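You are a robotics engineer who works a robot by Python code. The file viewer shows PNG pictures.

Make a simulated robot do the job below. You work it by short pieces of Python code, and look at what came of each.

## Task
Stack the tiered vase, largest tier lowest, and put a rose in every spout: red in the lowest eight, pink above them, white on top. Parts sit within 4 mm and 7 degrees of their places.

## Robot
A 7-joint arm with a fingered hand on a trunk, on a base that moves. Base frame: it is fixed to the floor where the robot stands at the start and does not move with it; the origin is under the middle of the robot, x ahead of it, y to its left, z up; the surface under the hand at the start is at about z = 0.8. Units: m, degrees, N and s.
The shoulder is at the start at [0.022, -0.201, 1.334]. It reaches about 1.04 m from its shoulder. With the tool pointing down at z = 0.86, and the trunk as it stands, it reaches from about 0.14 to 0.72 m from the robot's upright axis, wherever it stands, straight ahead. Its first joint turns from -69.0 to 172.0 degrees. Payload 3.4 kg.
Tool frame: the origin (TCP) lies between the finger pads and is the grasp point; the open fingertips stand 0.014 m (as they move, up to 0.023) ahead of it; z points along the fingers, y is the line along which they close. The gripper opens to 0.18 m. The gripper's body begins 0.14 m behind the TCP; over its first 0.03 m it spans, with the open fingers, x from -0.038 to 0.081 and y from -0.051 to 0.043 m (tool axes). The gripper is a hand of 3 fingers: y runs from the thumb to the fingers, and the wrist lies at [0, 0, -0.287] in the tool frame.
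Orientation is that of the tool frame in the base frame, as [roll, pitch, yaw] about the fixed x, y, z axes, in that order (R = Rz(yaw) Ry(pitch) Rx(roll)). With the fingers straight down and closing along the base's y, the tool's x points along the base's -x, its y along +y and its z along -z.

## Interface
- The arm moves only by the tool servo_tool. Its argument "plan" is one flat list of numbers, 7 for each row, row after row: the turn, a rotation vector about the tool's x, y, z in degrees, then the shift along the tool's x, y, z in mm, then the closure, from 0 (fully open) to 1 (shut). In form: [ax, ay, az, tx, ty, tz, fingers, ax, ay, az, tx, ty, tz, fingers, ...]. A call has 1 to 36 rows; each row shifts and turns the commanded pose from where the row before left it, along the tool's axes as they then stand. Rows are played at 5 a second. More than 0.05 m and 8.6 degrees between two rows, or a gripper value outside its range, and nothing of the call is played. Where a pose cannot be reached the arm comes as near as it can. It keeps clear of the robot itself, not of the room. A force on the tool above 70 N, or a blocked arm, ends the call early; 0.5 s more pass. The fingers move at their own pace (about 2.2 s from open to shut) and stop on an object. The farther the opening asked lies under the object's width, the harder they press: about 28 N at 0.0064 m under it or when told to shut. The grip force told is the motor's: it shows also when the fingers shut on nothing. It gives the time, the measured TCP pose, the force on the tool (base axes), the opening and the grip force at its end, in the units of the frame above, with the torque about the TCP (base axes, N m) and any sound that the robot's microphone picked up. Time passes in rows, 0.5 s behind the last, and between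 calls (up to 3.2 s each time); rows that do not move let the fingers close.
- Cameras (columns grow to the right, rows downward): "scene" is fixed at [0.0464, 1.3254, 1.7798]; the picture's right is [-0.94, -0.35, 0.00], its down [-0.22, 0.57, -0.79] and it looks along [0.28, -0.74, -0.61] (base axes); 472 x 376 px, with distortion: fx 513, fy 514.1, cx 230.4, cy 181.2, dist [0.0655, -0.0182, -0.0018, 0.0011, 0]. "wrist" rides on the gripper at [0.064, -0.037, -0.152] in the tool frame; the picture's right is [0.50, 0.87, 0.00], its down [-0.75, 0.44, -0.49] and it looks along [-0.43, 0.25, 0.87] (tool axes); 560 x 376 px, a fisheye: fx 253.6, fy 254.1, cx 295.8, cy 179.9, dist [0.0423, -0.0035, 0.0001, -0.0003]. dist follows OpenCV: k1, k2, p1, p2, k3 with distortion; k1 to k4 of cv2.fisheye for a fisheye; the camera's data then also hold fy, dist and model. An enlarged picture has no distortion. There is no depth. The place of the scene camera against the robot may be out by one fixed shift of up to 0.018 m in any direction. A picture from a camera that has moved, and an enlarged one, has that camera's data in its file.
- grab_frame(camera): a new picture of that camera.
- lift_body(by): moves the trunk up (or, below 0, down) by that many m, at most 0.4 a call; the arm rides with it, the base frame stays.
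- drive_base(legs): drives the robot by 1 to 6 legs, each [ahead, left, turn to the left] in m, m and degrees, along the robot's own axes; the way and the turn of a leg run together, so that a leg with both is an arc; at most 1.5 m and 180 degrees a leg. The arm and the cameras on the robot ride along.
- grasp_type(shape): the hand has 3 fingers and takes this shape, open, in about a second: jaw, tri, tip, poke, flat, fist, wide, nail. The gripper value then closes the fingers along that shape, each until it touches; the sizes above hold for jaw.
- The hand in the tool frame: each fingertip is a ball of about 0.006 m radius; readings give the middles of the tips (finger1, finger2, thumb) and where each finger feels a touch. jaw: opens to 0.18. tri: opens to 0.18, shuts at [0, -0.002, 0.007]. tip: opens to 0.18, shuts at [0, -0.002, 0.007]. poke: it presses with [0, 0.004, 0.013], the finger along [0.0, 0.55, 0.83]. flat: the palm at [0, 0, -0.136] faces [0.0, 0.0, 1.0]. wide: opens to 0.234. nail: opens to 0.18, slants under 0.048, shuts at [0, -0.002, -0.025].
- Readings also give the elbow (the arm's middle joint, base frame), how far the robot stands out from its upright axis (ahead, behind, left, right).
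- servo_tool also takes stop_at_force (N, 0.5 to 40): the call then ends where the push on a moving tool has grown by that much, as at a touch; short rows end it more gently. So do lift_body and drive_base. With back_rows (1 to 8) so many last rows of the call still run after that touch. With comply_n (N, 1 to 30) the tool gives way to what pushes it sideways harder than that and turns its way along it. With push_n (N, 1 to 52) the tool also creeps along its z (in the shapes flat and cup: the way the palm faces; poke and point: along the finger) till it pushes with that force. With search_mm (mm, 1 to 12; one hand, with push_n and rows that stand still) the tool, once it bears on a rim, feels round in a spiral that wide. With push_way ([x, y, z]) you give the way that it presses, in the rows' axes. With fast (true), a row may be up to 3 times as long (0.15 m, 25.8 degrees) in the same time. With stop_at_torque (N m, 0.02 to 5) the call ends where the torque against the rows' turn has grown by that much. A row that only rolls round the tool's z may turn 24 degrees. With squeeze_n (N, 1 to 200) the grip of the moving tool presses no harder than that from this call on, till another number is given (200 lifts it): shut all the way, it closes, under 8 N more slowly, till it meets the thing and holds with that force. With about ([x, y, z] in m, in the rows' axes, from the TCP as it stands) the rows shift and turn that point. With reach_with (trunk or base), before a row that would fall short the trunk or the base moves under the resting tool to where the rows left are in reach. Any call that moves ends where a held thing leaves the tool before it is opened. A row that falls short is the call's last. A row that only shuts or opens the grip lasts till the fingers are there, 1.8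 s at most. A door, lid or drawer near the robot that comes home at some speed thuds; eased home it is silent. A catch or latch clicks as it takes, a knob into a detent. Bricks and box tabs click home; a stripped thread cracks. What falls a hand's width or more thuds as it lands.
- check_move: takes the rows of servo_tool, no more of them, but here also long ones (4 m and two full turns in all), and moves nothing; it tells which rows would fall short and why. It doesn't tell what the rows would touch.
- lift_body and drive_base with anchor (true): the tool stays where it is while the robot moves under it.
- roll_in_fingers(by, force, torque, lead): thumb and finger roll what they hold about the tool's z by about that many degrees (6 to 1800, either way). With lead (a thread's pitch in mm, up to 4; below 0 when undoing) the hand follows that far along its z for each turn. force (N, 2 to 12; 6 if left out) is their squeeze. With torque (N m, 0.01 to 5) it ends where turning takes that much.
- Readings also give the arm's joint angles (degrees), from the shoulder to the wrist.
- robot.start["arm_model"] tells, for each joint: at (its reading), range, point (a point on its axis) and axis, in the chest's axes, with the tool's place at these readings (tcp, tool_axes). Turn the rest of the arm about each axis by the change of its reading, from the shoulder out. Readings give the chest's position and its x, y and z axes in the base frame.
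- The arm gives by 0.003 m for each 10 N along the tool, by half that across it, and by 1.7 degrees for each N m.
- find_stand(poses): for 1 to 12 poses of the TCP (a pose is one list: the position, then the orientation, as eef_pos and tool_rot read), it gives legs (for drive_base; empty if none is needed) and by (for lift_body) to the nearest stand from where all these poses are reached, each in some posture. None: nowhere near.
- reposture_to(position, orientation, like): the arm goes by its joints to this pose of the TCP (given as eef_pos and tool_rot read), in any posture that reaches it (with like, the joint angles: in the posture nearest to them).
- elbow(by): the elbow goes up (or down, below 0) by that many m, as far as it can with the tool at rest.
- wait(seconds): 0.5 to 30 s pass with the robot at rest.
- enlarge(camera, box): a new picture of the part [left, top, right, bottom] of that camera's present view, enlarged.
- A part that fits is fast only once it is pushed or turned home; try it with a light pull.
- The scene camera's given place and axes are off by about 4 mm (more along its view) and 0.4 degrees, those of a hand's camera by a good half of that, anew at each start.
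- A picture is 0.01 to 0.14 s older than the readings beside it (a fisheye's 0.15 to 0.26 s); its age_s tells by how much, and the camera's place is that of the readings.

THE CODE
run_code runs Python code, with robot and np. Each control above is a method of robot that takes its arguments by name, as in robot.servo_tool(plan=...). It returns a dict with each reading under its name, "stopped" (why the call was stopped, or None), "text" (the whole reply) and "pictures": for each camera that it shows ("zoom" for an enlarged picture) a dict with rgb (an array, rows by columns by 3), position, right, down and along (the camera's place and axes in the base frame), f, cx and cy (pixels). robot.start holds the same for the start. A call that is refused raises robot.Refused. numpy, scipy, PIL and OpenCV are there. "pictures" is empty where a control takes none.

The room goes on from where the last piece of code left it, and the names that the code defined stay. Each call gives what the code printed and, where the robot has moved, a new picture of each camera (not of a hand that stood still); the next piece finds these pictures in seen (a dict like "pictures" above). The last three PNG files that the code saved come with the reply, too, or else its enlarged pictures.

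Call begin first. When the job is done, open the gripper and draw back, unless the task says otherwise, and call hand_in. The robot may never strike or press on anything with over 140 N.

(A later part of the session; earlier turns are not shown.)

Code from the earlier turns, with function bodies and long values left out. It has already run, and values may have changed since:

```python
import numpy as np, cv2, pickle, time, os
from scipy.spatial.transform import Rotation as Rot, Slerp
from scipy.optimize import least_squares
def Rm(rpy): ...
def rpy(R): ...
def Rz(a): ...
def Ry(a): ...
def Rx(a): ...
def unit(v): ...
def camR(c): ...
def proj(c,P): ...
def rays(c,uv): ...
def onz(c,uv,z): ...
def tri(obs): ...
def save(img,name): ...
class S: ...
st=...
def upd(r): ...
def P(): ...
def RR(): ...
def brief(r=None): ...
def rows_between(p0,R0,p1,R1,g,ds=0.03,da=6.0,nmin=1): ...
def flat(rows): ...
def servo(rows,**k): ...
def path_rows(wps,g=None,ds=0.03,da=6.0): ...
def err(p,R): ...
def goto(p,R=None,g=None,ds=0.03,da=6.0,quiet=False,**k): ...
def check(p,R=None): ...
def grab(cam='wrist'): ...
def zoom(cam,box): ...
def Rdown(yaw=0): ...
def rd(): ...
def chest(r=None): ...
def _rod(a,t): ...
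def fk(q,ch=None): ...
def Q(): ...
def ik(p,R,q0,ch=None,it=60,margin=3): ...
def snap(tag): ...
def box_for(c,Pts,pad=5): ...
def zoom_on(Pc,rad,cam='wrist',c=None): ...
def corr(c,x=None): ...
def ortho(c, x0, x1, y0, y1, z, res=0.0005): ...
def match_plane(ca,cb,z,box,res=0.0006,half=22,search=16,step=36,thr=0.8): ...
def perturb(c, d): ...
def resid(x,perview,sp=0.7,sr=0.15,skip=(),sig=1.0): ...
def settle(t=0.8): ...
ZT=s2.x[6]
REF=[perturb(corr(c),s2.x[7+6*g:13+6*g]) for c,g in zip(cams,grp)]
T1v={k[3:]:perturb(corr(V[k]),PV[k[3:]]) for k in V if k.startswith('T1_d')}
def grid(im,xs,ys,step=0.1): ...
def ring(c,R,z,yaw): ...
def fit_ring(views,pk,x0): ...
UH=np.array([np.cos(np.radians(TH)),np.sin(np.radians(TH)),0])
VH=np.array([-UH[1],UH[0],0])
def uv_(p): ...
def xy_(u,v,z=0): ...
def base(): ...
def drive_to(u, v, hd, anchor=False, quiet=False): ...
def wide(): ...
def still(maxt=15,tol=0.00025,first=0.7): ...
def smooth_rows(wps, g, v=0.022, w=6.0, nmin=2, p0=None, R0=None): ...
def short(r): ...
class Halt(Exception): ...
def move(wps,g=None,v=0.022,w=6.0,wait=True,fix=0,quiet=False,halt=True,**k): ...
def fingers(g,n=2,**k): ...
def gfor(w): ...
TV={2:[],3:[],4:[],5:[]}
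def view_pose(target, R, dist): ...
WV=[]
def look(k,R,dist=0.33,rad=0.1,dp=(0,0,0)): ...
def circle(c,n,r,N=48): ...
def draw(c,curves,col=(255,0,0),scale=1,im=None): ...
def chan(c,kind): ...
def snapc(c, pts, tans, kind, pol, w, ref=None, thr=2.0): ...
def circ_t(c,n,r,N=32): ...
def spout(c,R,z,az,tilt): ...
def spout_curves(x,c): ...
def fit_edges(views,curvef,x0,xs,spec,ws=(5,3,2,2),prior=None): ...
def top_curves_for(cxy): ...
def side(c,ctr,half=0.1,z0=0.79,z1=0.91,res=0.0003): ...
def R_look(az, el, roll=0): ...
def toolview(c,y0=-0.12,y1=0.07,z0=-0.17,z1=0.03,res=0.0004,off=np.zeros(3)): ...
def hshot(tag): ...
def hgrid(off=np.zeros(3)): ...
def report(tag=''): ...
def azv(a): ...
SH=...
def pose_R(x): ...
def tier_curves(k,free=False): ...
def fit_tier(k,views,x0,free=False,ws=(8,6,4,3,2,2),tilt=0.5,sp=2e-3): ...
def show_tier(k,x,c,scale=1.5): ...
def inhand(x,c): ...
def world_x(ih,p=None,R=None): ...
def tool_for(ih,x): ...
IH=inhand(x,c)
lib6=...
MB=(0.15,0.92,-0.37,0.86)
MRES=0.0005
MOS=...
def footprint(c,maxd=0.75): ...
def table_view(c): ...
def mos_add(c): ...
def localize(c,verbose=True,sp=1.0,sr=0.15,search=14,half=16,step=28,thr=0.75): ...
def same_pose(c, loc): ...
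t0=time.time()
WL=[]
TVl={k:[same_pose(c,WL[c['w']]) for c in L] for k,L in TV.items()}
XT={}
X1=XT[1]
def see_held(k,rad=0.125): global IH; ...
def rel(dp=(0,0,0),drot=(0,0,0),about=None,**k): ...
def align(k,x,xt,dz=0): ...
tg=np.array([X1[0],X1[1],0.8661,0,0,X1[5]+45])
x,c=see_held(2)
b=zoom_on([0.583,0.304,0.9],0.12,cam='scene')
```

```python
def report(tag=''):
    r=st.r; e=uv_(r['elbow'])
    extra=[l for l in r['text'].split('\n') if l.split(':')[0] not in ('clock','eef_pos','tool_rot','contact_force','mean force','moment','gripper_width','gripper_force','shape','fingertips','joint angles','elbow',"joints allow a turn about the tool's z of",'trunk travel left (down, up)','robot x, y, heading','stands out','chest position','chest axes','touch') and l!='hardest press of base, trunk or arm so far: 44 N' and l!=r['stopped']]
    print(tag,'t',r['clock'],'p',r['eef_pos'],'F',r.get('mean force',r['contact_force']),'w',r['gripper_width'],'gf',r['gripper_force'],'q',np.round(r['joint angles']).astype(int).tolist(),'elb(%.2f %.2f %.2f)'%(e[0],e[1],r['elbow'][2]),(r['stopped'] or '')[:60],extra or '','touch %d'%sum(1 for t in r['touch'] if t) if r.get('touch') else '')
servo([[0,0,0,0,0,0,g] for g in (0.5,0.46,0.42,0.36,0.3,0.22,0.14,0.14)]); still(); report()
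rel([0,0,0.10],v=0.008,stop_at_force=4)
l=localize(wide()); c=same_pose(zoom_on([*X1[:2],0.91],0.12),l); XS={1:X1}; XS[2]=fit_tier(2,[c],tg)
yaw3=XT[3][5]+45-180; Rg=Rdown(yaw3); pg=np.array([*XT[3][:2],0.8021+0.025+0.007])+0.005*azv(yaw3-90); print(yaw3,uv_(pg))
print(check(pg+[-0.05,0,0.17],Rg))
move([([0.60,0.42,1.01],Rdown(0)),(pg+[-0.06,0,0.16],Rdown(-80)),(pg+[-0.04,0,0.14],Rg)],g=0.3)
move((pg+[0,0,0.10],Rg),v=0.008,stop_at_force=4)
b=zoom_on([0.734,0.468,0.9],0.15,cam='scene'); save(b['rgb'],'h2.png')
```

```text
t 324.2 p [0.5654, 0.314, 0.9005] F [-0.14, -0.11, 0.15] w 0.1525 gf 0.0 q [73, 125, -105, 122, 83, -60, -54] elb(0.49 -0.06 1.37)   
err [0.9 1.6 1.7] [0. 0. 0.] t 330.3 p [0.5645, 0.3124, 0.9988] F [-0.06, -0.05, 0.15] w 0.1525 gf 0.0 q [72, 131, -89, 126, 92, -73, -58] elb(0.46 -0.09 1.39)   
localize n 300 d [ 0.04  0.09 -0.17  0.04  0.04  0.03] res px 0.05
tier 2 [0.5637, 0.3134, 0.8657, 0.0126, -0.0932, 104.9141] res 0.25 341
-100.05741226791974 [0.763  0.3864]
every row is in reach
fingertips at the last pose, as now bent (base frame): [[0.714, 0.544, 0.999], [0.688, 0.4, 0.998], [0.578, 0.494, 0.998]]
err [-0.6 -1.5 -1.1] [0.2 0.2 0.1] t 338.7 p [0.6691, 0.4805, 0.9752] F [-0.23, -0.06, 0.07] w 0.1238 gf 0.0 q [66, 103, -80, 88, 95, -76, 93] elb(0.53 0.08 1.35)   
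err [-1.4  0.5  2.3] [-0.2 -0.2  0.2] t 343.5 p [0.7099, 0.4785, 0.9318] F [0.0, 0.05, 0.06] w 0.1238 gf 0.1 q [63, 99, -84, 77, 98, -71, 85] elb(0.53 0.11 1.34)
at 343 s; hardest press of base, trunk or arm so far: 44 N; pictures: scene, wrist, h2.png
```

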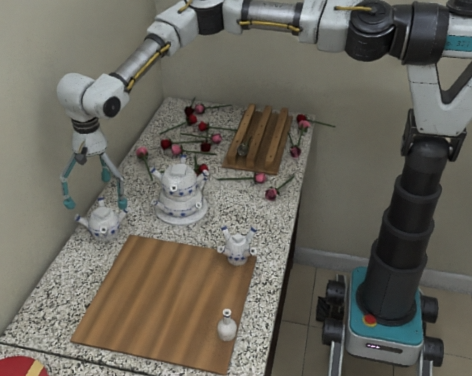

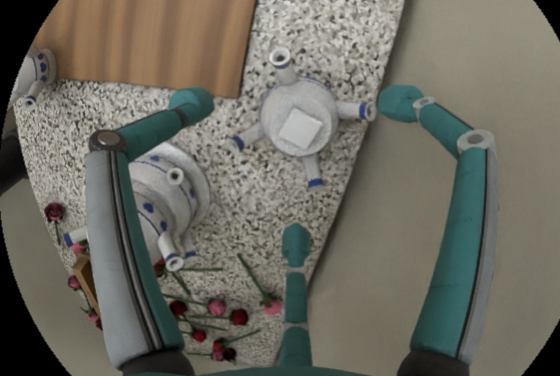

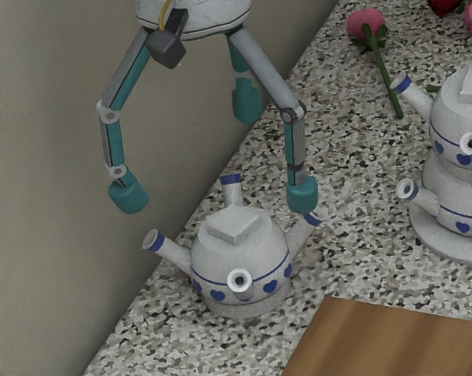

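```python
def true_pose(verbose=False):
    l=localize(wide(),verbose=verbose); return l['tcp'],l['R'],l
def go_true(p,R,**k):
    tp,tR,l=true_pose()
    if l['nloc']==0: print('(no localisation)')
    return rel(np.array(p)-tp,np.degrees(Rot.from_matrix(R@tR.T).as_rotvec()),**k)
go_true(pg+[0,0,0.075],Rg,v=0.006,g=0.27,stop_at_force=3)
tp,tR,l=true_pose(True); print((tp-pg)*1000)
go_true(pg,Rg,v=0.005,stop_at_force=3)
tp,tR,l=true_pose(True); print((tp-pg)*1000)
c=same_pose(zoom_on(XT[3][:3]+[0,0,0.04],0.095),l); x=fit_tier(3,[c],XT[3])
r=servo([[0,0,0,0,0,0,g] for g in (0.34,0.40,0.44,0.47,0.5,0.52,0.54,0.56,0.58,0.6,0.62,0.65,1.0,1.0)],squeeze_n=20); still(); report(); print(st.r['fingertips'],st.r['touch'])
IH=inhand(x,c); x,c=see_held(3,0.1); save(show_tier(3,x,c),'h1.png')
```

```text
err [ 2.  -1.4 -1.5] [-0.3 -0.1  0.2] t 346.5 p [0.7068, 0.4799, 0.9106] F [0.1, -0.03, 0.25] w 0.1295 gf 0.1 q [62, 97, -85, 76, 99, -68, 85] elb(0.53 0.12 1.33)   
localize n 245 d [-1.28 -1.4  -1.25  0.03 -0.02  0.03] res px 0.05
[-3.0053 -0.454  75.2508]
err [-2.3  0.8 -0.6] [ 0.2  0.2 -0.3] t 352.0 p [0.7121, 0.4796, 0.8359] F [1.51, 0.01, 1.07] w 0.1298 gf 0.1 q [56, 91, -90, 69, 104, -58, 82] elb(0.53 0.15 1.31)   touch 1
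localize n 144 d [-0.34  0.13 -0.82  0.08 -0.08 -0.07] res px 0.06
[3.2347 0.78   0.9771]
tier 3 [0.7133, 0.48, 0.8032, 2.1413, 0.2988, 35.2206] res 0.75 81
 t 359.7 p [0.712, 0.4803, 0.8352] F [-0.29, 0.03, -0.21] w 0.0 gf 19.3 q [56, 91, -90, 68, 104, -59, 82] elb(0.53 0.15 1.30)   
Traceback (most recent call last):
  File "code45", line 13, in <module>
    r=servo([[0,0,0,0,0,0,g] for g in (0.34,0.40,0.44,0.47,0.5,0.52,0.54,0.56,0.58,0.6,0.62,0.65,1.0,1.0)],squeeze_n=20); still(); report(); print(st.r['fingertips'],st.r['touch'])
                                                                                                                                                                      ~~~~^^^^^^^^^
KeyError: 'touch'
at 360 s; hardest press of base, trunk or arm so far: 44 N; pictures: scene, wrist, 506_zoom.png, 510_zoom.png, 512_zoom.png
```

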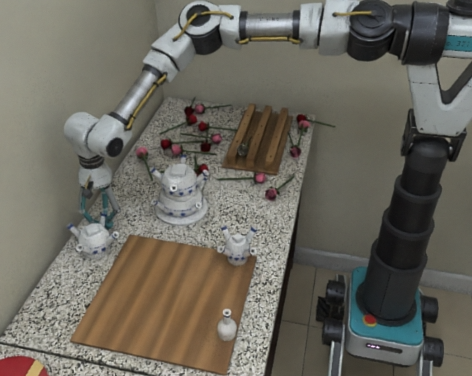

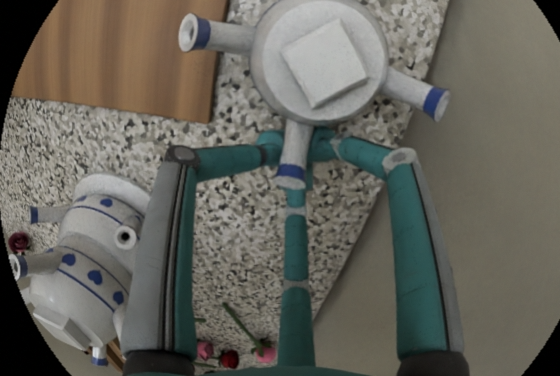

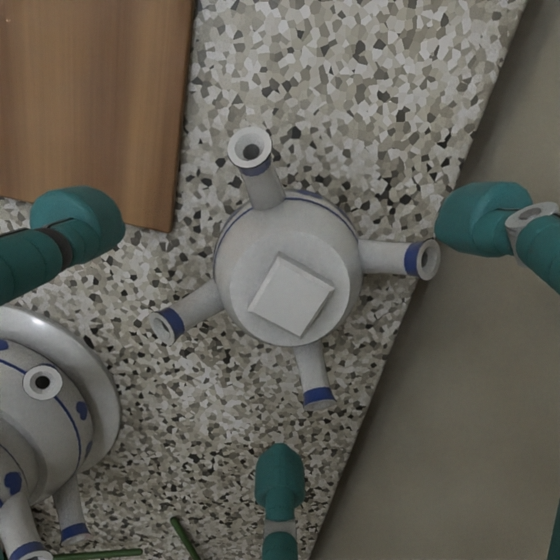

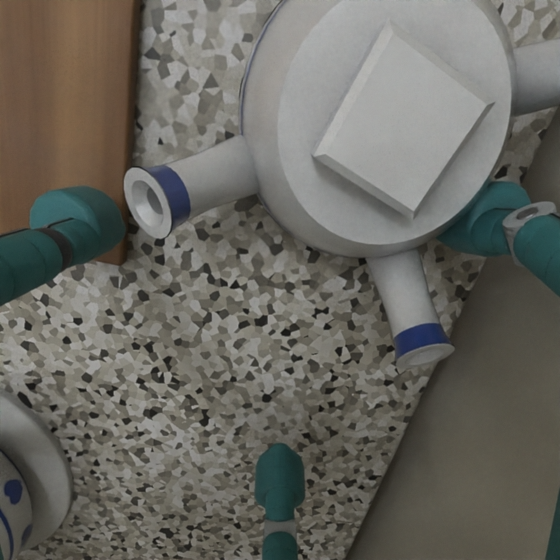

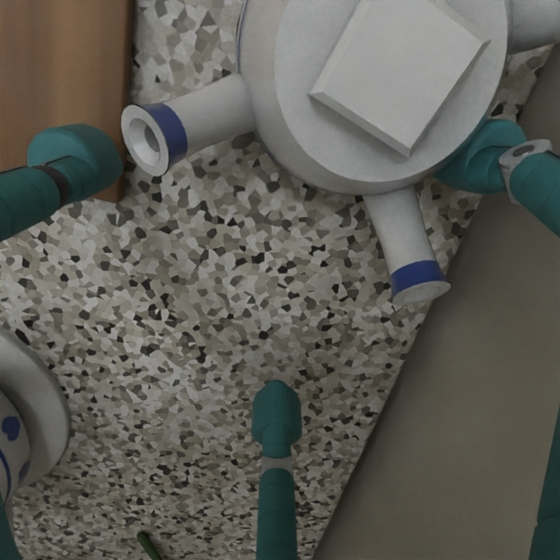

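```python
print(st.r['text'])
l=localize(wide()); c=same_pose(zoom('wrist',[170,0,460,200]),l)
b=zoom_on([0.734,0.5,0.85],0.11,cam='scene'); save(b['rgb'],'h2.png'); save(c['rgb'],'h1.png')
```

```text
clock: 359.7
eef_pos: [0.712, 0.4803, 0.8352]
tool_rot: [179.8, 0.3, 80.3]
contact_force: [-0.3, 0.3, -0.1]
mean force: [-0.29, 0.03, -0.21]
moment: [0.0, -0.05, -0.02]
gripper_width: 0.0
gripper_force: 19.3
shape: jaw
fingertips: [[0.0042, 0.0029, 0.0067], [-0.0042, 0.002, 0.0072], [0.0001, -0.0029, 0.0059]]
joint angles: [56.4, 90.7, -90.1, 68.4, 103.8, -58.6, 81.5]
elbow: [0.5114, 0.2155, 1.3045]
trunk travel left (down, up): [-0.429, 0.114]
robot x, y, heading: [-0.0608, 0.0918, 97.8]
stands out: [0.375, 0.287, 0.261, 0.869]
chest position: [-0.0526, 0.0971, 1.3221]
chest axes: [[-0.1371, 0.9905, -0.0093], [-0.9905, -0.137, 0.0074], [0.0061, 0.0102, 0.9999]]
hardest press of base, trunk or arm so far: 44 N
localize n 101 d [-1.21 -0.56 -0.29  0.05 -0.02 -0.12] res px 0.05
at 360 s; hardest press of base, trunk or arm so far: 44 N; pictures: h2.png, h1.png
```

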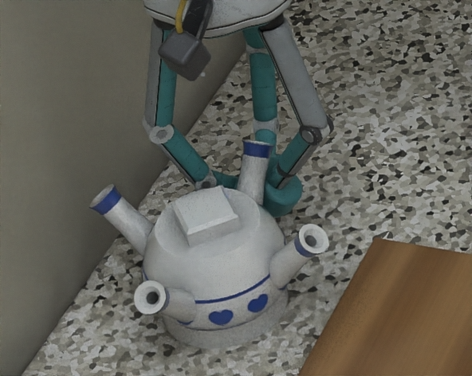

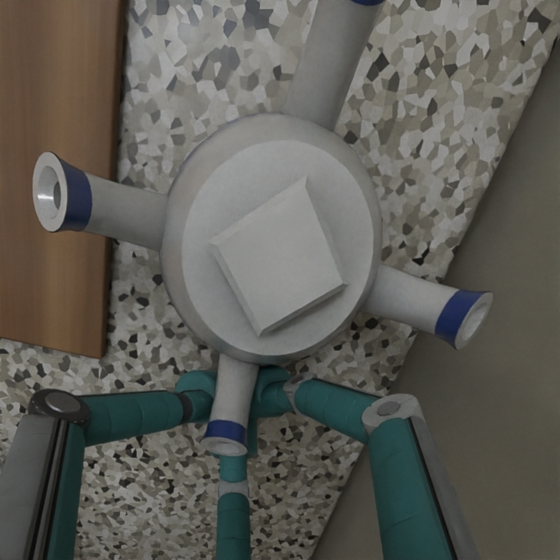

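```python
pr=onz(c,[(48,192),(478,320),(224,447)],0.8705); print(pr)
ctr=(pr[0]+pr[1])/2; print(ctr,np.degrees(np.arctan2(*(pr[1]-pr[0])[[1,0]])))
x=fit_tier(3,[c],[ctr[0],ctr[1],0.8021,0,0,np.degrees(np.arctan2(*(pr[1]-pr[0])[[1,0]]))],ws=(12,10,8,6,4,3,2,2)); XT[3]=x
save(show_tier(3,x,c),'h1.png'); print(uv_(x[:3]))
away=unit([*(l['tcp']-x[:3])[:2],0]); print(np.degrees(np.arctan2(away[1],away[0])))
rel(-VH*0.045,v=0.004,stop_at_force=1.5)
rel([0,0,0.0001],quiet=True)
b=zoom_on([0.734,0.48,0.85],0.12,cam='scene'); save(b['rgb'],'h2.png')
```

```text
[[0.637  0.536  0.8705]
 [0.7682 0.5489 0.8705]
 [0.7085 0.477  0.8705]]
[0.7026 0.5424 0.8705] 5.619122538356784
tier 3 [0.7022, 0.5419, 0.8019, 0.0004, -0.046, 5.341] res 0.24 229
[0.7646 0.4496]
-82.13089031862128
err [-0.2  1.8 -0.6] [0. 0. 0.] t 364.4 p [0.7178, 0.4339, 0.8358] F [0.24, -0.02, 0.24] w 0.0 gf 20.6 q [54, 96, -92, 74, 106, -55, 80] elb(0.54 0.12 1.33)
at 366 s; hardest press of base, trunk or arm so far: 44 N; pictures: scene, wrist, h1.png, h2.png
```

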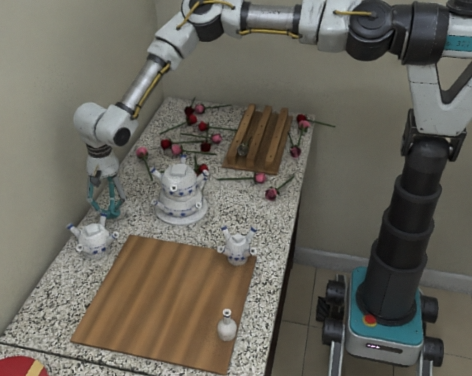

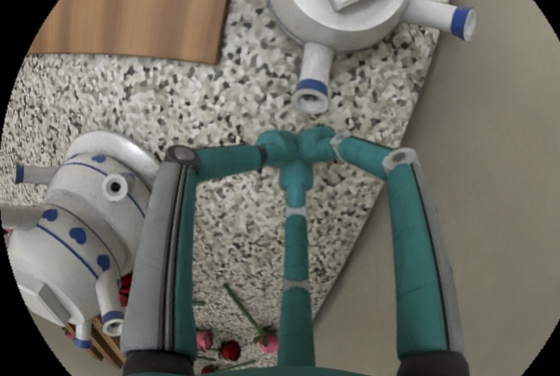

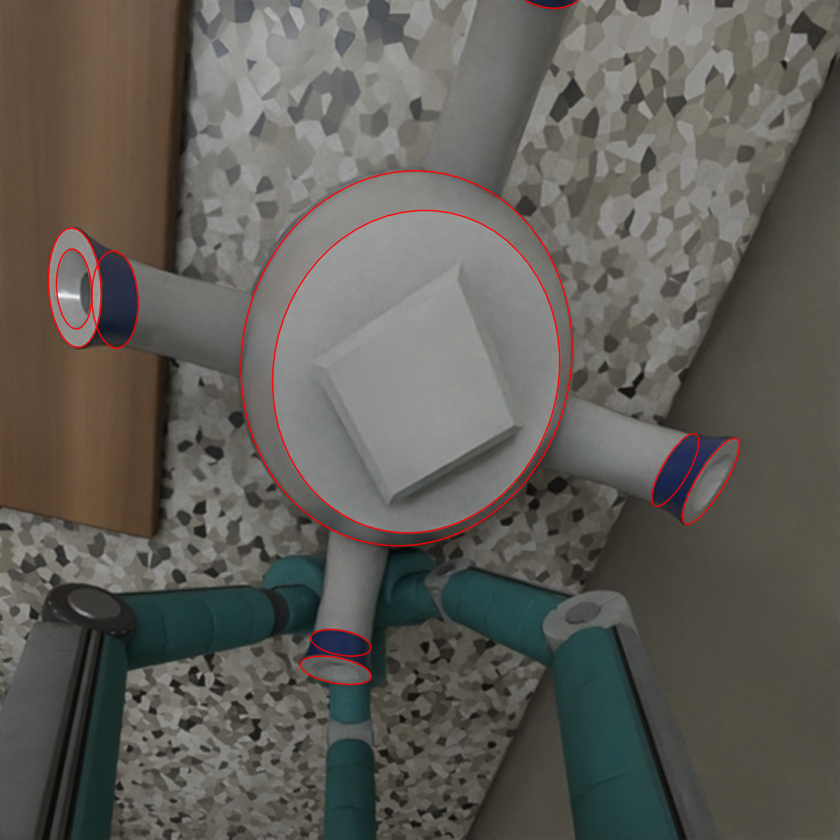

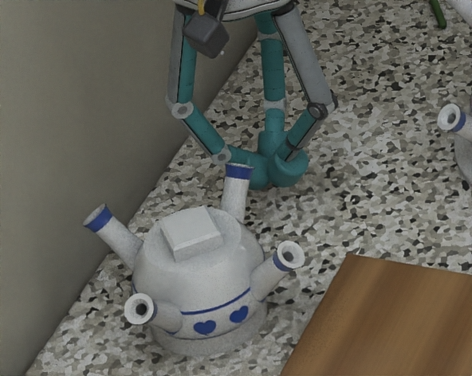

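```python
rel([-0.03,0,0.15],v=0.01,stop_at_force=3)
move(([0.66,0.50,1.0],Rdown(50.3)),g=0.13)
def trial(dp,**k):
    tp0,tR0,_=true_pose(); p0=P(); c0=np.array(st.r['chest position'])
    rel(dp,quiet=True,**k); tp,tR,l=true_pose()
    print('cmd',(np.array(dp)*1000).round(1),'true err',((tp-tp0-dp)*1000).round(1),np.degrees(Rot.from_matrix(tR@tR0.T).as_rotvec()).round(2),'read err',((P()-p0-dp)*1000).round(1),'d',l['d'][:3].round(1),'chest',((st.r['chest position']-c0)*1000).round(1),k)
for dp,k in [([0,0,0],{}),([0.003,0,0],{}),([0,0.003,0],{}),([0,0,-0.03],dict(v=0.005)),([0,0,0.03],dict(v=0.005)),([-0.003,0,0],{}),([0,0,-0.03],dict(v=0.005,stop_at_force=3)),([0,0,0.03],dict(v=0.005,stop_at_force=3)),([0,0,0],dict(stop_at_force=3)),([0.001,0,0],{}),([0.001,0,0],{}),([-0.001,0,0],{}),([-0.001,0,0],{})]:
    trial(np.array(dp,float),**k)
```

```text
err [ 1.7  1.  -1.8] [0. 0. 0.] t 374.1 p [0.6861, 0.4329, 0.9875] F [-0.16, -0.36, 0.18] w 0.0 gf 19.9 q [66, 108, -82, 90, 97, -75, 89] elb(0.53 0.05 1.37)   
err [-1.9 -0.2  2.2] [-0.   0.1  0.3] t 381.2 p [0.6619, 0.5002, 0.9978] F [0.12, 0.1, -0.32] w 0.157 gf 0.0 q [68, 101, -78, 88, 94, -80, -56] elb(0.53 0.09 1.35)   
cmd [0. 0. 0.] true err [ 0.1  0.  -0.1] [-0.  0.  0.] read err [ 0.   0.  -0.1] d [-0.4  0.2  0.9] chest [0. 0. 0.] {}
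cmd [3. 0. 0.] true err [-1.4  0.8 -0.3] [-0.03 -0.16 -0.05] read err [-0.9  0.9  0.6] d [-0.9  0.1 -0. ] chest [0. 0. 0.] {}
cmd [0. 3. 0.] true err [ 0.4 -1.1  1.3] [0.03 0.06 0.12] read err [-0.2 -1.1  0.9] d [-0.3  0.1  0.4] chest [0. 0. 0.] {}
cmd [  0.   0. -30.] true err [-0.9 -0.1 -1.8] [-0.11  0.   -0.08] read err [-0.7  0.9 -1. ] d [-0.4 -0.9 -0.4] chest [0. 0. 0.] {'v': 0.005}
cmd [ 0.  0. 30.] true err [ 0.5 -0.5  1.3] [0.08 0.01 0.05] read err [ 0.9 -0.2  1.3] d [-0.9 -1.2 -0.5] chest [0. 0. 0.] {'v': 0.005}
cmd [-3.  0.  0.] true err [-0.3 -0.1  1. ] [-0.07  0.02 -0.05] read err [ 0.1 -0.1  0.4] d [-1.2 -1.2  0.2] chest [0. 0. 0.] {}
cmd [  0.   0. -30.] true err [-1.4  1.5 -1.8] [ 0.05  0.03 -0.01] read err [-1.   0.6 -0.6] d [-1.6 -0.3 -1. ] chest [0. 0. 0.] {'v': 0.005, 'stop_at_force': 3}
cmd [ 0.  0. 30.] true err [ 1.3 -2.3  0.9] [ 0.03 -0.11  0.07] read err [-0.1 -2.2 -0.7] d [-0.3 -0.3  0.6] chest [0. 0. 0.] {'v': 0.005, 'stop_at_force': 3}
cmd [0. 0. 0.] true err [ 0. -0.  0.] [-0.  0. -0.] read err [0. 0. 0.] d [-0.3 -0.3  0.6] chest [0. 0. 0.] {'stop_at_force': 3}
cmd [1. 0. 0.] true err [ 1.2  1.6 -0.9] [ 0.02 -0.   -0.04] read err [0.9 1.1 0.8] d [-0.   0.2 -1.1] chest [0. 0. 0.] {}
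cmd [1. 0. 0.] true err [-1.8 -0.2  0.1] [-0.07  0.11  0.  ] read err [-0.7  0.4 -0.1] d [-1.1 -0.4 -0.9] chest [0. 0. 0.] {}
cmd [-1.  0.  0.] true err [ 2.3 -1.2  0.5] [-0.08 -0.15 -0.01] read err [ 1.6 -0.4 -0.6] d [-0.4 -1.3  0.2] chest [0. 0. 0.] {}
cmd [-1.  0.  0.] true err [0.5 0.6 0.4] [0.08 0.14 0.  ] read err [-0.9 -0.1  0.9] d [ 1.  -0.6 -0.3] chest [0. 0. 0.] {}
at 413 s; hardest press of base, trunk or arm so far: 44 N; pictures: scene, wrist, 595_zoom.png, 596_zoom.png, 600_zoom.png
```

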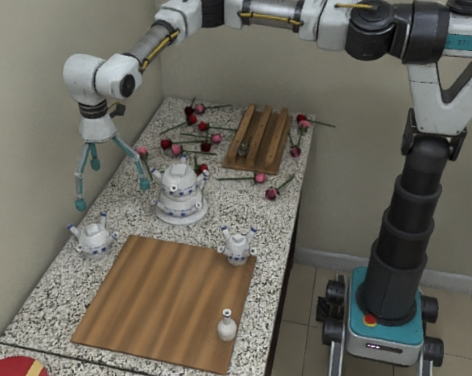

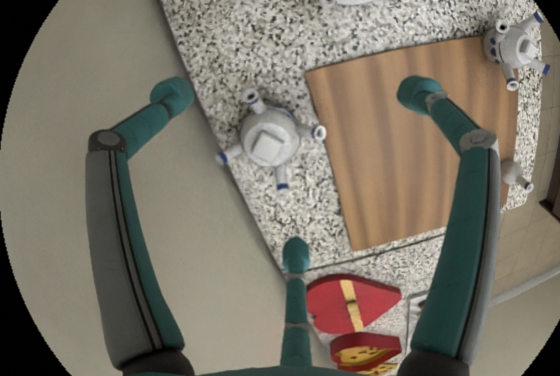

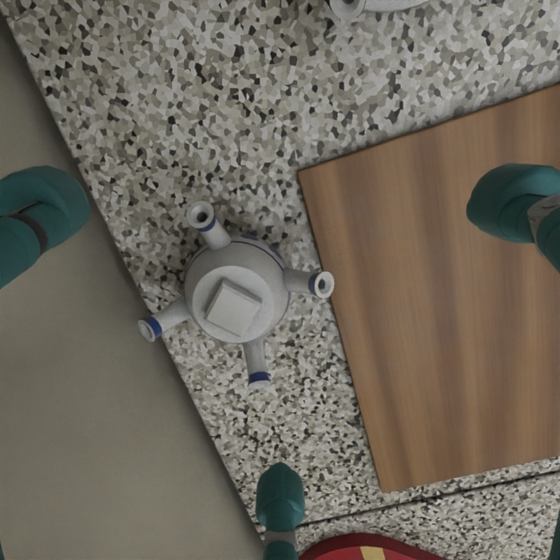

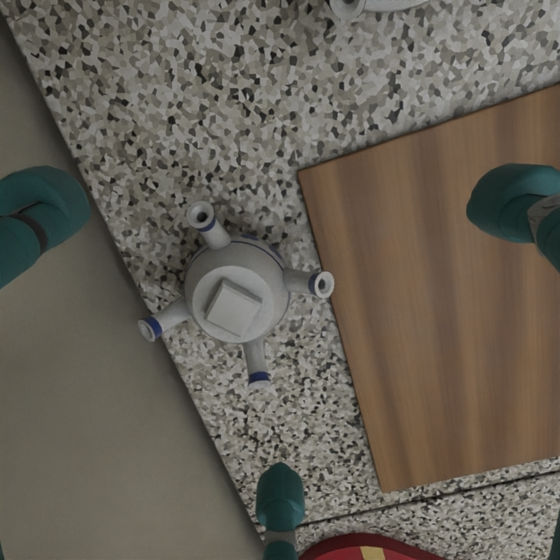

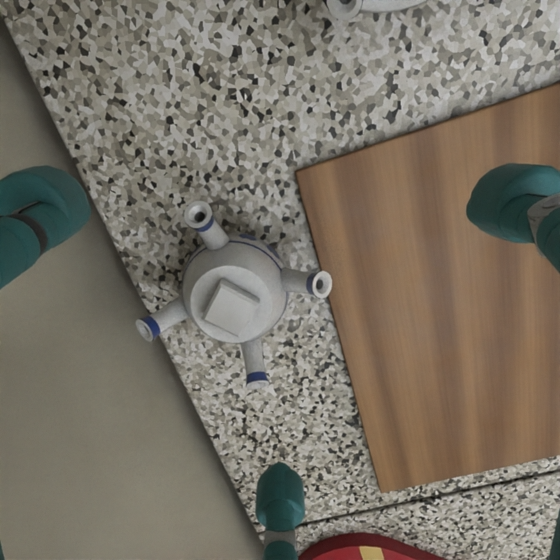

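```python
lib7=r'''
st.C=None; st.bias=np.array([-0.0003,-0.0006,0.0])
def Cp(): return st.C[0].copy() if st.C is not None else P()+st.bias
def CR(): return st.C[1].copy() if st.C is not None else RR()
def Cfuse(p,R,gain):
    if st.C is None or np.linalg.norm(p-st.C[0])>0.006: st.C=[p.copy(),R.copy()]; st.Cn=1; return
    st.Cn=min(getattr(st,'Cn',1)+1,6); gain=max(gain,1/st.Cn)
    st.C=[st.C[0]+gain*(p-st.C[0]),Rot.from_rotvec(gain*Rot.from_matrix(R@st.C[1].T).as_rotvec()).as_matrix()@st.C[1]]
def servo(rows,**k):
    p,R=Cp(),CR(); had=st.C is not None
    r=robot.servo_tool(plan=flat(rows),**k); upd(r); st.g=rows[-1][6]
    if r['stopped'] or short(r) or not had or any(a in k for a in ('comply_n','push_n','about','reach_with')): st.C=None
    else:
        for w in rows: p=p+R@np.array(w[3:6])*1e-3; R=R@Rot.from_rotvec(np.radians(w[:3])).as_matrix()
        st.C=[p,R]
    return r
def move(wps,g=None,v=0.022,w=6.0,wait=True,quiet=False,halt=True,fuse=True,**k):
    if isinstance(wps,tuple): wps=[wps]
    if st.C is None: st.C=[Cp(),CR()]; st.Cn=1
    wps=[(np.array(p,float),CR() if R is None else R) for p,R in wps]
    g=st.g if g is None else g
    rows,pk,Rk=smooth_rows(wps,g,v,w,p0=Cp(),R0=CR())
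    if len(rows)>36:
        m=len(rows)//2; idx=list(range(2,m,2))+[m]
        r=move([(pk[i],Rk[i]) for i in idx],g,v,w,False,True,halt,fuse,**k)
        if r['stopped'] or short(r): return r
        return move([(pk[i],Rk[i]) for i in list(range(m+2,len(rows),2))+[len(rows)]],g,v,w,wait,quiet,halt,fuse,**k)
    r=servo(rows,**k)
    if r['stopped'] or short(r):
        report('!!')
        if halt: raise Halt(str(r['stopped']))
        return r
    if wait:
        still()
        if fuse: Cfuse(P()+st.bias,RR(),0.2)
    if not quiet:
        e=err(*wps[-1]); report('err %s %s'%(e[0].round(1),e[1].round(1)))
    return st.r
def rel(dp=(0,0,0),drot=(0,0,0),about=None,**k):
    dR=Rot.from_rotvec(np.radians(np.array(drot,float))).as_matrix(); p=Cp()+np.array(dp)
    if about is not None: p=p+(dR-np.eye(3))@(Cp()-np.array(about))
    return move((p,dR@CR()),**k)
def true_pose(verbose=False,fuse=True):
    l=localize(wide(),verbose=verbose)
    if l['nloc']>15:
        st.bias=0.85*st.bias+0.15*l['d'][:3]*1e-3
        if fuse: Cfuse(l['tcp'],l['R'],0.2)
    return l['tcp'],l['R'],l
'''
open('lib7.py','w').write(lib7); exec(lib7)
yaw3=XT[3][5]+45; Rg=Rdown(yaw3); pg=np.array([*XT[3][:2],0.8021+0.025+0.007])+0.005*azv(yaw3-90); print(yaw3,uv_(pg))
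true_pose()
move((pg+[0,0,0.12],Rg),v=0.008,g=0.13,stop_at_force=3); tp,tR,l=true_pose(); print((tp-pg)*1000)
c=same_pose(zoom_on(XT[3][:3]+[0,0,0.04],0.095),l); x=fit_tier(3,[c],XT[3])
move((pg+[0,0,0.075],Rg),v=0.008,stop_at_force=3); tp,tR,l=true_pose(); print((tp-pg)*1000)
move((pg,Rg),v=0.005,stop_at_force=2); tp,tR,l=true_pose(); print((tp-pg)*1000)
c=same_pose(zoom_on(XT[3][:3]+[0,0,0.04],0.11),l); x=fit_tier(3,[c],XT[3]); save(show_tier(3,x,c),'h1.png')
b=zoom_on([0.72,0.53,0.86],0.12,cam='scene'); save(b['rgb'],'h2.png')
```

```text
50.341010295129735 [0.768 0.446]
err [ 0.3 -0.1  0.2] [-0.  -0.  -0.4] t 417.4 p [0.7057, 0.5388, 0.9539] F [0.3, 0.27, -0.12] w 0.157 gf 0.0 q [64, 90, -77, 68, 94, -78, -65] elb(0.53 0.16 1.32)   
[ -0.6362  -1.2236 120.8469]
tier 3 [0.7022, 0.5421, 0.8021, 0.1519, -0.0267, 5.3231] res 0.25 348
err [-0.8 -2.   1.1] [-0.  -0.  -0.4] t 421.2 p [0.7068, 0.5407, 0.908] F [0.59, 0.15, 0.19] w 0.157 gf 0.1 q [60, 87, -79, 64, 97, -72, -67] elb(0.53 0.17 1.30)   
[-0.2503  0.3907 73.1621]
err [ 0.4 -2.1  0.9] [-0.  -0.  -0.4] t 426.9 p [0.7056, 0.5408, 0.8332] F [-0.06, -0.34, 0.18] w 0.157 gf 0.0 q [53, 81, -81, 57, 101, -64, -70] elb(0.53 0.20 1.28)   
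[-0.4751  1.9543  0.2899]
tier 3 [0.7021, 0.5422, 0.8021, 0.2576, 0.0887, 5.292] res 0.25 266
at 427 s; hardest press of base, trunk or arm so far: 44 N; pictures: scene, wrist, h1.png, h2.png
```

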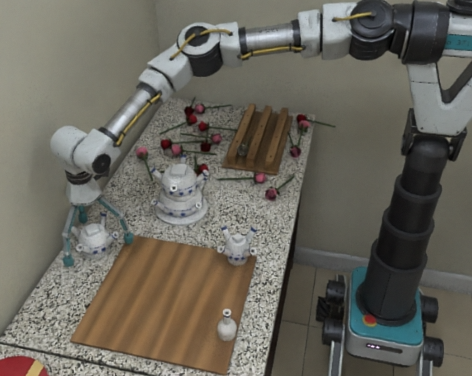

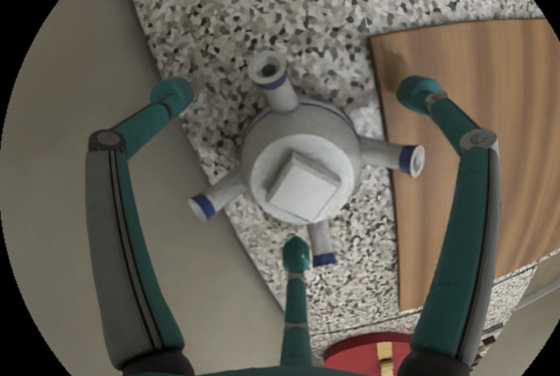

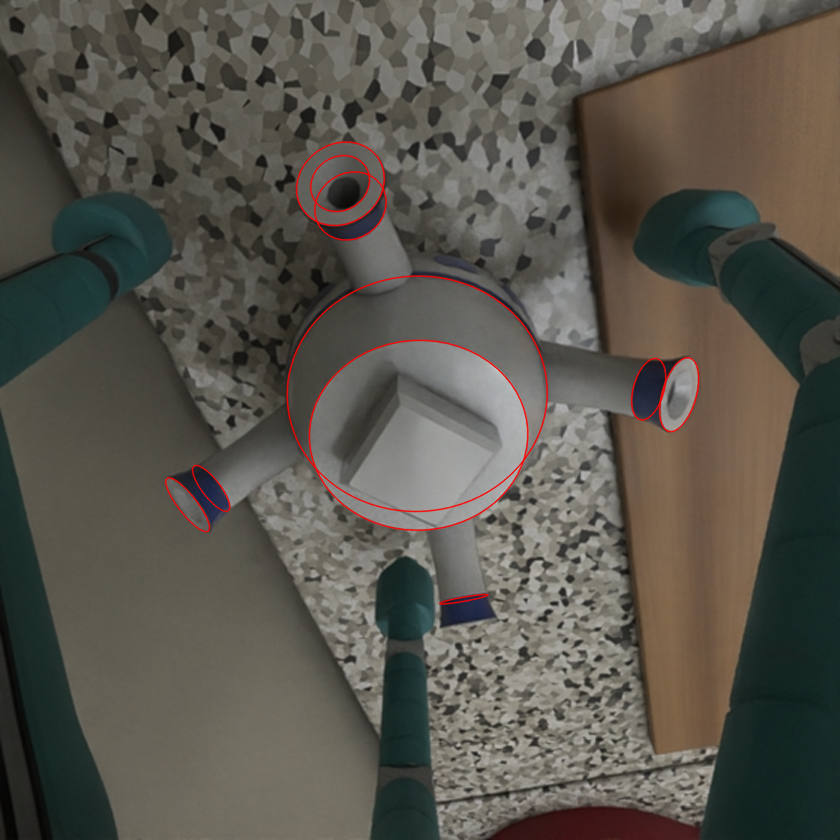

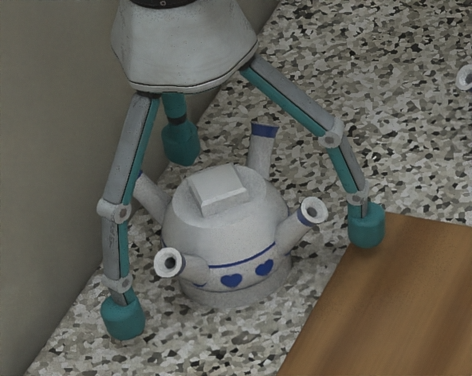

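```python
rel(0.0015*azv(yaw3-90),quiet=True); tp,tR,l=true_pose(); print((tp-pg)*1000)
IH=inhand(x,l)
servo([[0,0,0,0,0,0,g] for g in (0.2,0.27,0.34,0.40,0.44,0.47,0.5)]); still(); report()
x,c=see_held(3,0.1)
if 'touch' not in st.r:
    r=servo([[0,0,0,0,0,0,g] for g in (0.52,0.54,0.56,0.58,0.6,0.62,0.65,1.0,1.0)],squeeze_n=22); still(); report(); print(st.r['fingertips'],st.r.get('touch'))
    x,c=see_held(3,0.1)
save(show_tier(3,x,c),'h1.png')
```

```text
[-0.6811 -0.4305  0.7989]
 t 433.1 p [0.7066, 0.539, 0.8341] F [-0.41, 0.05, -0.24] w 0.0896 gf 0.2 q [53, 82, -80, 57, 101, -64, -70] elb(0.53 0.20 1.28)   
localize n 67 d [-1.24 -0.68  0.85 -0.01 -0.06  0.  ] res px 0.07
tier 3 [0.7024, 0.5421, 0.8022, 0.096, 0.0217, 5.3345] res 0.25 259
 t 436.5 p [0.706, 0.5374, 0.8342] F [0.76, -0.69, 0.66] w 0.0742 gf 23.0 q [53, 82, -80, 57, 101, -64, -70] elb(0.53 0.20 1.28)   touch 3
[[0.0399, 0.0217, 0.007], [-0.0412, 0.0229, 0.0068], [-0.0002, -0.0387, 0.0064]] [[0.036, 0.0209, 0.0083], [-0.0383, 0.0222, 0.0076], [0.0002, -0.0362, 0.008]]
localize n 69 d [-1.19 -0.69  0.78 -0.01 -0.06  0.01] res px 0.06
tier 3 [0.7035, 0.541, 0.8022, 0.0958, 0.0074, 5.7044] res 0.24 257
at 437 s; hardest press of base, trunk or arm so far: 44 N; pictures: scene, wrist, h1.png
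```

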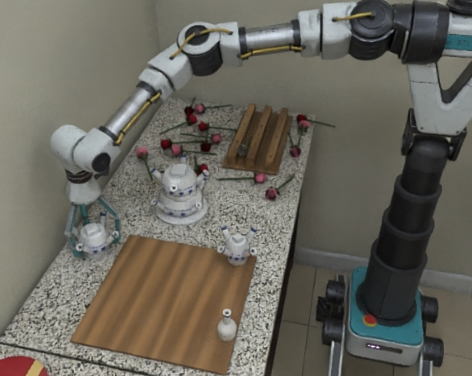

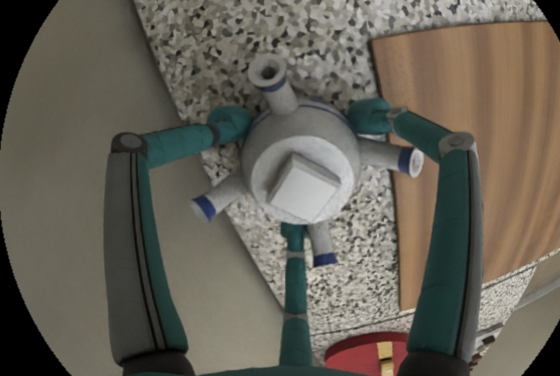

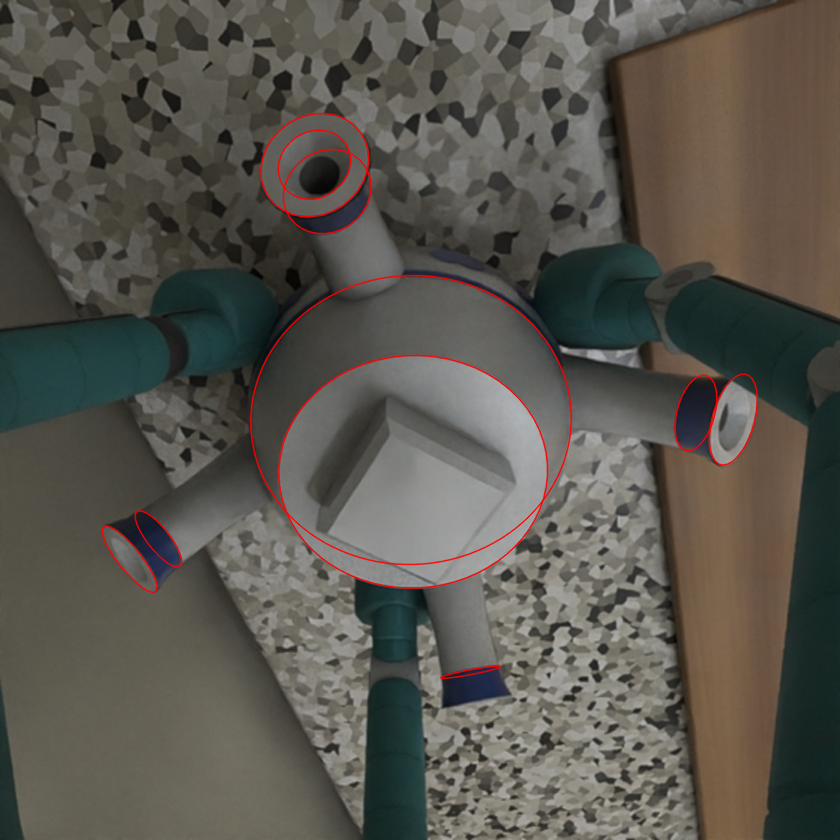

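```python
rel([0,0,0.015],v=0.004); rel(-UH*0.02+[0,0,0.15],v=0.012)
x,c=see_held(3,0.1)
tg=np.array([X1[0]+0.0001,X1[1]+0.0001,XS[2][2]+0.064,0,0,XS[2][5]-135])
move(tool_for(IH,tg+[0,0,0.05,0,0,0]),v=0.015,w=3)
x,c=see_held(3,0.11); print((x[:3]-tg[:3])*1000)
move(tool_for(IH,tg+[0,0,0.016,0,0,0]),v=0.005,stop_at_force=3)
x,c=see_held(3,0.11); print((x[:3]-tg[:3])*1000); print('cmd-target',(Cp()-tool_for(IH,tg)[0])*1000)
save(show_tier(3,x,c),'h1.png')
b=zoom_on([0.583,0.304,0.93],0.12,cam='scene'); save(b['rgb'],'h2.png')
```

```text
err [ 0.7 -1.1  0.2] [ 0.2  0.1 -0.1] t 439.7 p [0.7059, 0.5394, 0.849] F [0.0, -0.13, -2.5] w 0.0742 gf 22.0 q [54, 83, -80, 59, 100, -66, -69] elb(0.53 0.19 1.28)   touch 3
err [-2.1  0.9 -0.8] [ 0.2  0.1 -0. ] t 444.5 p [0.6886, 0.535, 1.0] F [-0.05, 0.24, -2.89] w 0.0744 gf 21.7 q [62, 94, -69, 75, 93, -83, -61] elb(0.53 0.14 1.33)   touch 3
localize n 122 d [-0.64 -1.65  0.1   0.02 -0.04 -0.03] res px 0.07
tier 3 [0.6821, 0.5382, 0.9668, -0.9051, 1.6338, 7.3292] res 0.65 183
err [1.3 0.4 0.2] [-0.3  0.1  0.2] t 450.4 p [0.5629, 0.3056, 1.0129] F [0.07, 0.15, -2.89] w 0.0737 gf 21.9 q [60, 134, -83, 128, 94, -65, -10] elb(0.45 -0.08 1.45)   touch 3
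localize n 298 d [-0.03 -0.18 -0.48  0.01 -0.02  0.04] res px 0.04
tier 3 [0.564, 0.311, 0.9795, -0.2716, -2.2216, -31.9458] res 0.25 257
[ 0.3618 -2.21   49.7621]
err [ 0.8 -1.2  1.5] [ 0.  -0.1  0.4] t 454.8 p [0.5632, 0.3087, 0.9771] F [0.27, -0.19, -3.11] w 0.0735 gf 21.8 q [60, 131, -88, 126, 94, -61, -12] elb(0.47 -0.06 1.44)   touch 3
localize n 272 d [ 0.77 -0.73  0.42 -0.06 -0.03 -0.01] res px 0.05
tier 3 [0.5637, 0.3143, 0.9439, 0.3778, 0.2614, -30.3373] res 0.25 259
[ 0.1313  1.0899 14.2275]
cmd-target [ 0.0323  0.4798 15.052 ]
at 455 s; hardest press of base, trunk or arm so far: 44 N; pictures: scene, wrist, h1.png, h2.png
```

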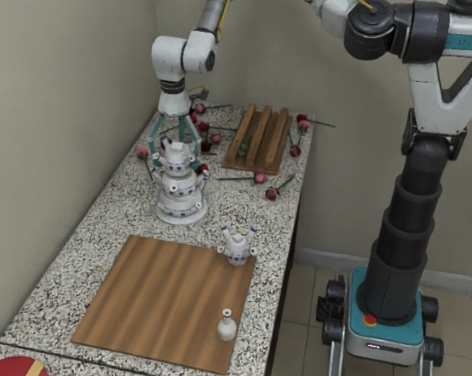

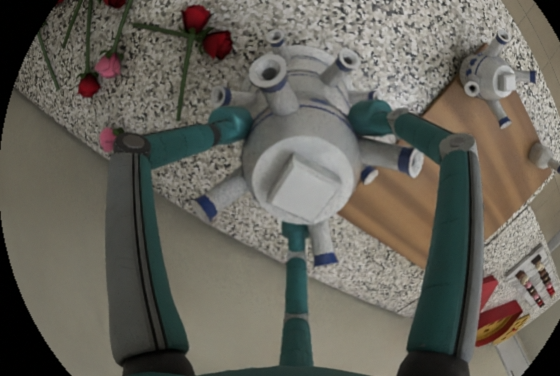

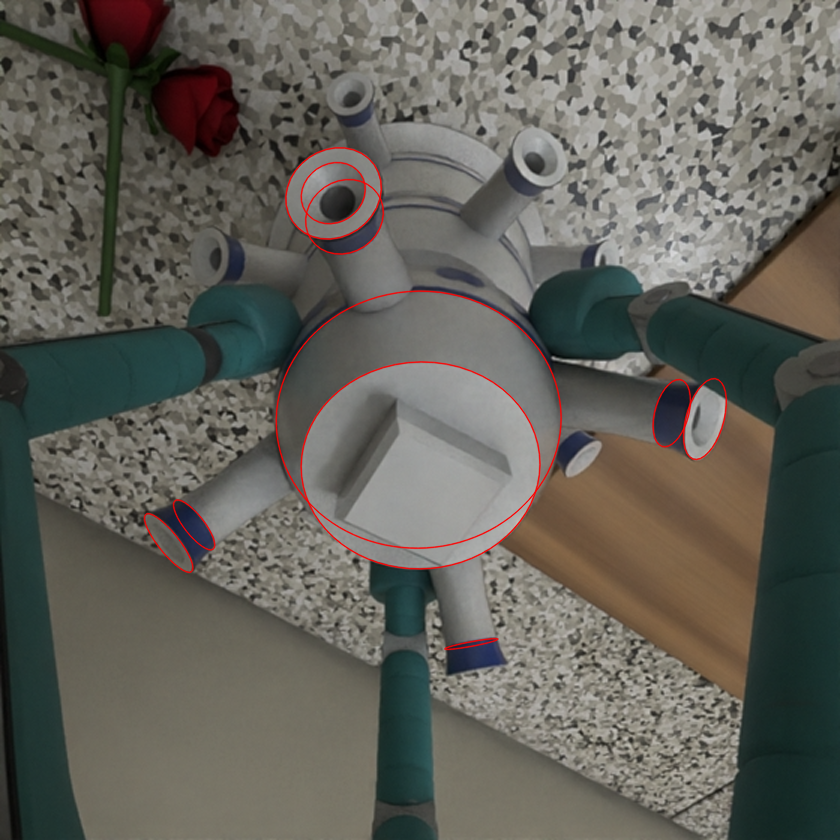

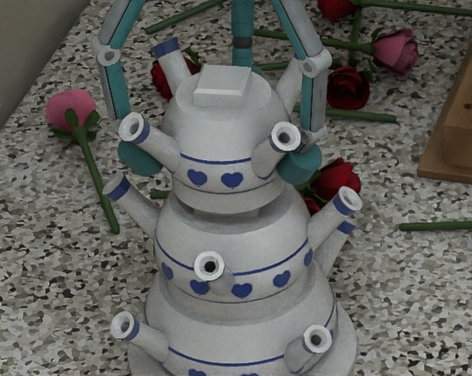

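```python
move(tool_for(IH,tg+[0,-0.0002,0.012,0,0,0]),v=0.003,stop_at_force=3,quiet=True)
x,c=see_held(3,0.11); print((x[:3]-tg[:3])*1000)
move(tool_for(IH,tg+[0,-0.0002,-0.004,0,0,0]),v=0.002,stop_at_force=4,halt=False); still(); report()
x,c=see_held(3,0.11); print((x[:3]-tg[:3])*1000, 'TCP above base',(c['tcp']-x[:3])*1000)
b=zoom_on([0.583,0.304,0.93],0.12,cam='scene'); save(b['rgb'],'h2.png')
```

```text
localize n 268 d [-0.23 -1.19  0.31  0.02  0.1   0.12] res px 0.05
tier 3 [0.5636, 0.3139, 0.9407, -0.1852, 0.0962, -30.3344] res 0.25 258
[-0.0357  0.6385 11.0201]
!! t 459.8 p [0.5633, 0.3083, 0.9648] F [-1.2, 0.4, -0.4] w 0.073 gf 21.9 q [60, 129, -91, 125, 92, -60, -12] elb(0.47 -0.06 1.43) stopped in row 11: the force on the tool changed by as much   touch 3
 t 461.0 p [0.5633, 0.3083, 0.9648] F [-1.03, 0.39, -1.71] w 0.0731 gf 22.1 q [60, 129, -91, 125, 92, -60, -12] elb(0.47 -0.06 1.43)   touch 3
localize n 265 d [-0.54 -0.6   0.26  0.02 -0.05 -0.01] res px 0.05
tier 3 [0.5643, 0.3132, 0.9297, 0.1484, 0.0379, -30.1566] res 0.24 257
[ 0.6975 -0.08    0.0363] TCP above base [-1.5311 -5.4671 35.3247]
at 461 s; hardest press of base, trunk or arm so far: 44 N; pictures: scene, wrist, h2.png
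```

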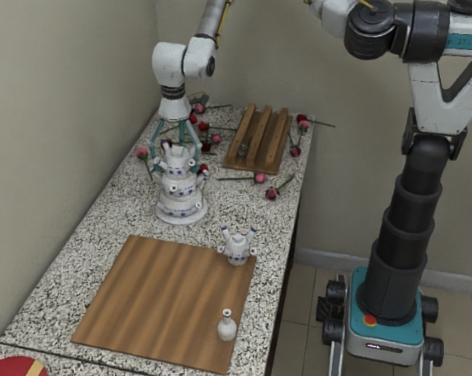

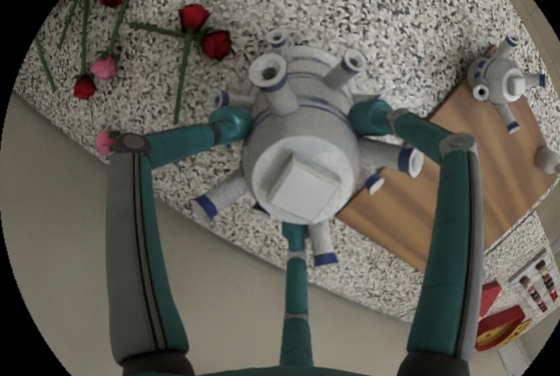

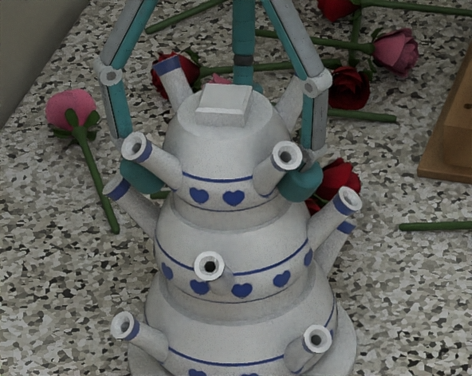

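```python
servo([[0,0,0,0,0,0,g] for g in (0.6,0.56,0.52,0.46,0.4,0.32,0.24,0.16,0.13,0.13)]); still(); report()
rel([0,0,0.10],v=0.008,stop_at_force=3)
tp,tR,l=true_pose(); c=same_pose(zoom_on([*X1[:2],0.97],0.11),l); XS[3]=fit_tier(3,[c],tg)
yaw4=XT[4][5]-45; Rg=Rdown(yaw4); pg=np.array([*XT[4][:2],0.8102+0.025+0.007])+0.006*azv(yaw4-90); print(yaw4,uv_(pg))
print(check(pg+[0,0,0.12],Rg))
move([(pg+[0.02,0,0.21],Rg),(pg+[0,0,0.13],Rg)],g=0.2); tp,tR,l=true_pose(); print((tp-pg)*1000)
c=same_pose(zoom_on(XT[4][:3]+[0,0,0.04],0.085),l); x=fit_tier(4,[c],XT[4])
move((pg+[0,0,0.075],Rg),v=0.008,stop_at_force=3); tp,tR,l=true_pose(); print((tp-pg)*1000)
move((pg,Rg),v=0.005,stop_at_force=2); tp,tR,l=true_pose(); print((tp-pg)*1000)
c=same_pose(zoom_on(XT[4][:3]+[0,0,0.04],0.10),l); x=fit_tier(4,[c],XT[4]); save(show_tier(4,x,c),'h1.png')
```

```text
t 467.0 p [0.563, 0.308, 0.9645] F [0.15, -0.29, -0.04] w 0.1554 gf 0.1 q [60, 129, -91, 125, 92, -60, -12] elb(0.47 -0.06 1.44)   
err [-0.6  0.2  2.9] [0. 0. 0.] t 473.0 p [0.5632, 0.3071, 1.0619] F [0.1, -0.24, 0.04] w 0.1554 gf 0.0 q [60, 135, -76, 126, 103, -72, -16] elb(0.44 -0.08 1.46)   
tier 3 [0.5642, 0.3132, 0.9298, 0.1218, -0.1556, -30.2922] res 0.25 342
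16.13470402586166 [0.3977 0.3953]
every row is in reach
fingertips at the last pose, as now bent (base frame): [[0.262, 0.461, 0.956], [0.403, 0.503, 0.956], [0.369, 0.36, 0.956]]
err [-1.   1.1 -1.7] [ 0.2 -0.2 -0.3] t 479.1 p [0.346, 0.441, 0.9739] F [-0.14, 0.27, 0.48] w 0.1433 gf 0.1 q [48, 106, -69, 142, 81, -70, 31] elb(0.53 0.08 1.39)   
[  1.9551  -3.1288 131.5987]
tier 4 [0.3432, 0.448, 0.8102, -0.0469, 0.0403, 61.2987] res 0.25 344
err [0.1 0.5 0.5] [ 0.2 -0.2 -0.3] t 483.5 p [0.3449, 0.4416, 0.9167] F [-0.03, -0.11, 0.1] w 0.1433 gf 0.1 q [43, 102, -74, 139, 72, -64, 34] elb(0.53 0.10 1.38)   
[ 0.1346 -1.8563 74.6095]
err [ 0.  -1.3 -0.6] [ 0.1  0.2 -0.3] t 488.9 p [0.345, 0.4434, 0.8428] F [0.0, -0.02, 0.04] w 0.1433 gf 0.0 q [38, 96, -80, 133, 61, -57, 38] elb(0.54 0.13 1.34)   
[ 0.8288 -0.2046  1.6504]
tier 4 [0.3434, 0.448, 0.8102, 0.1183, -0.0442, 61.3094] res 0.25 270
at 489 s; hardest press of base, trunk or arm so far: 44 N; pictures: scene, wrist, h1.png
```

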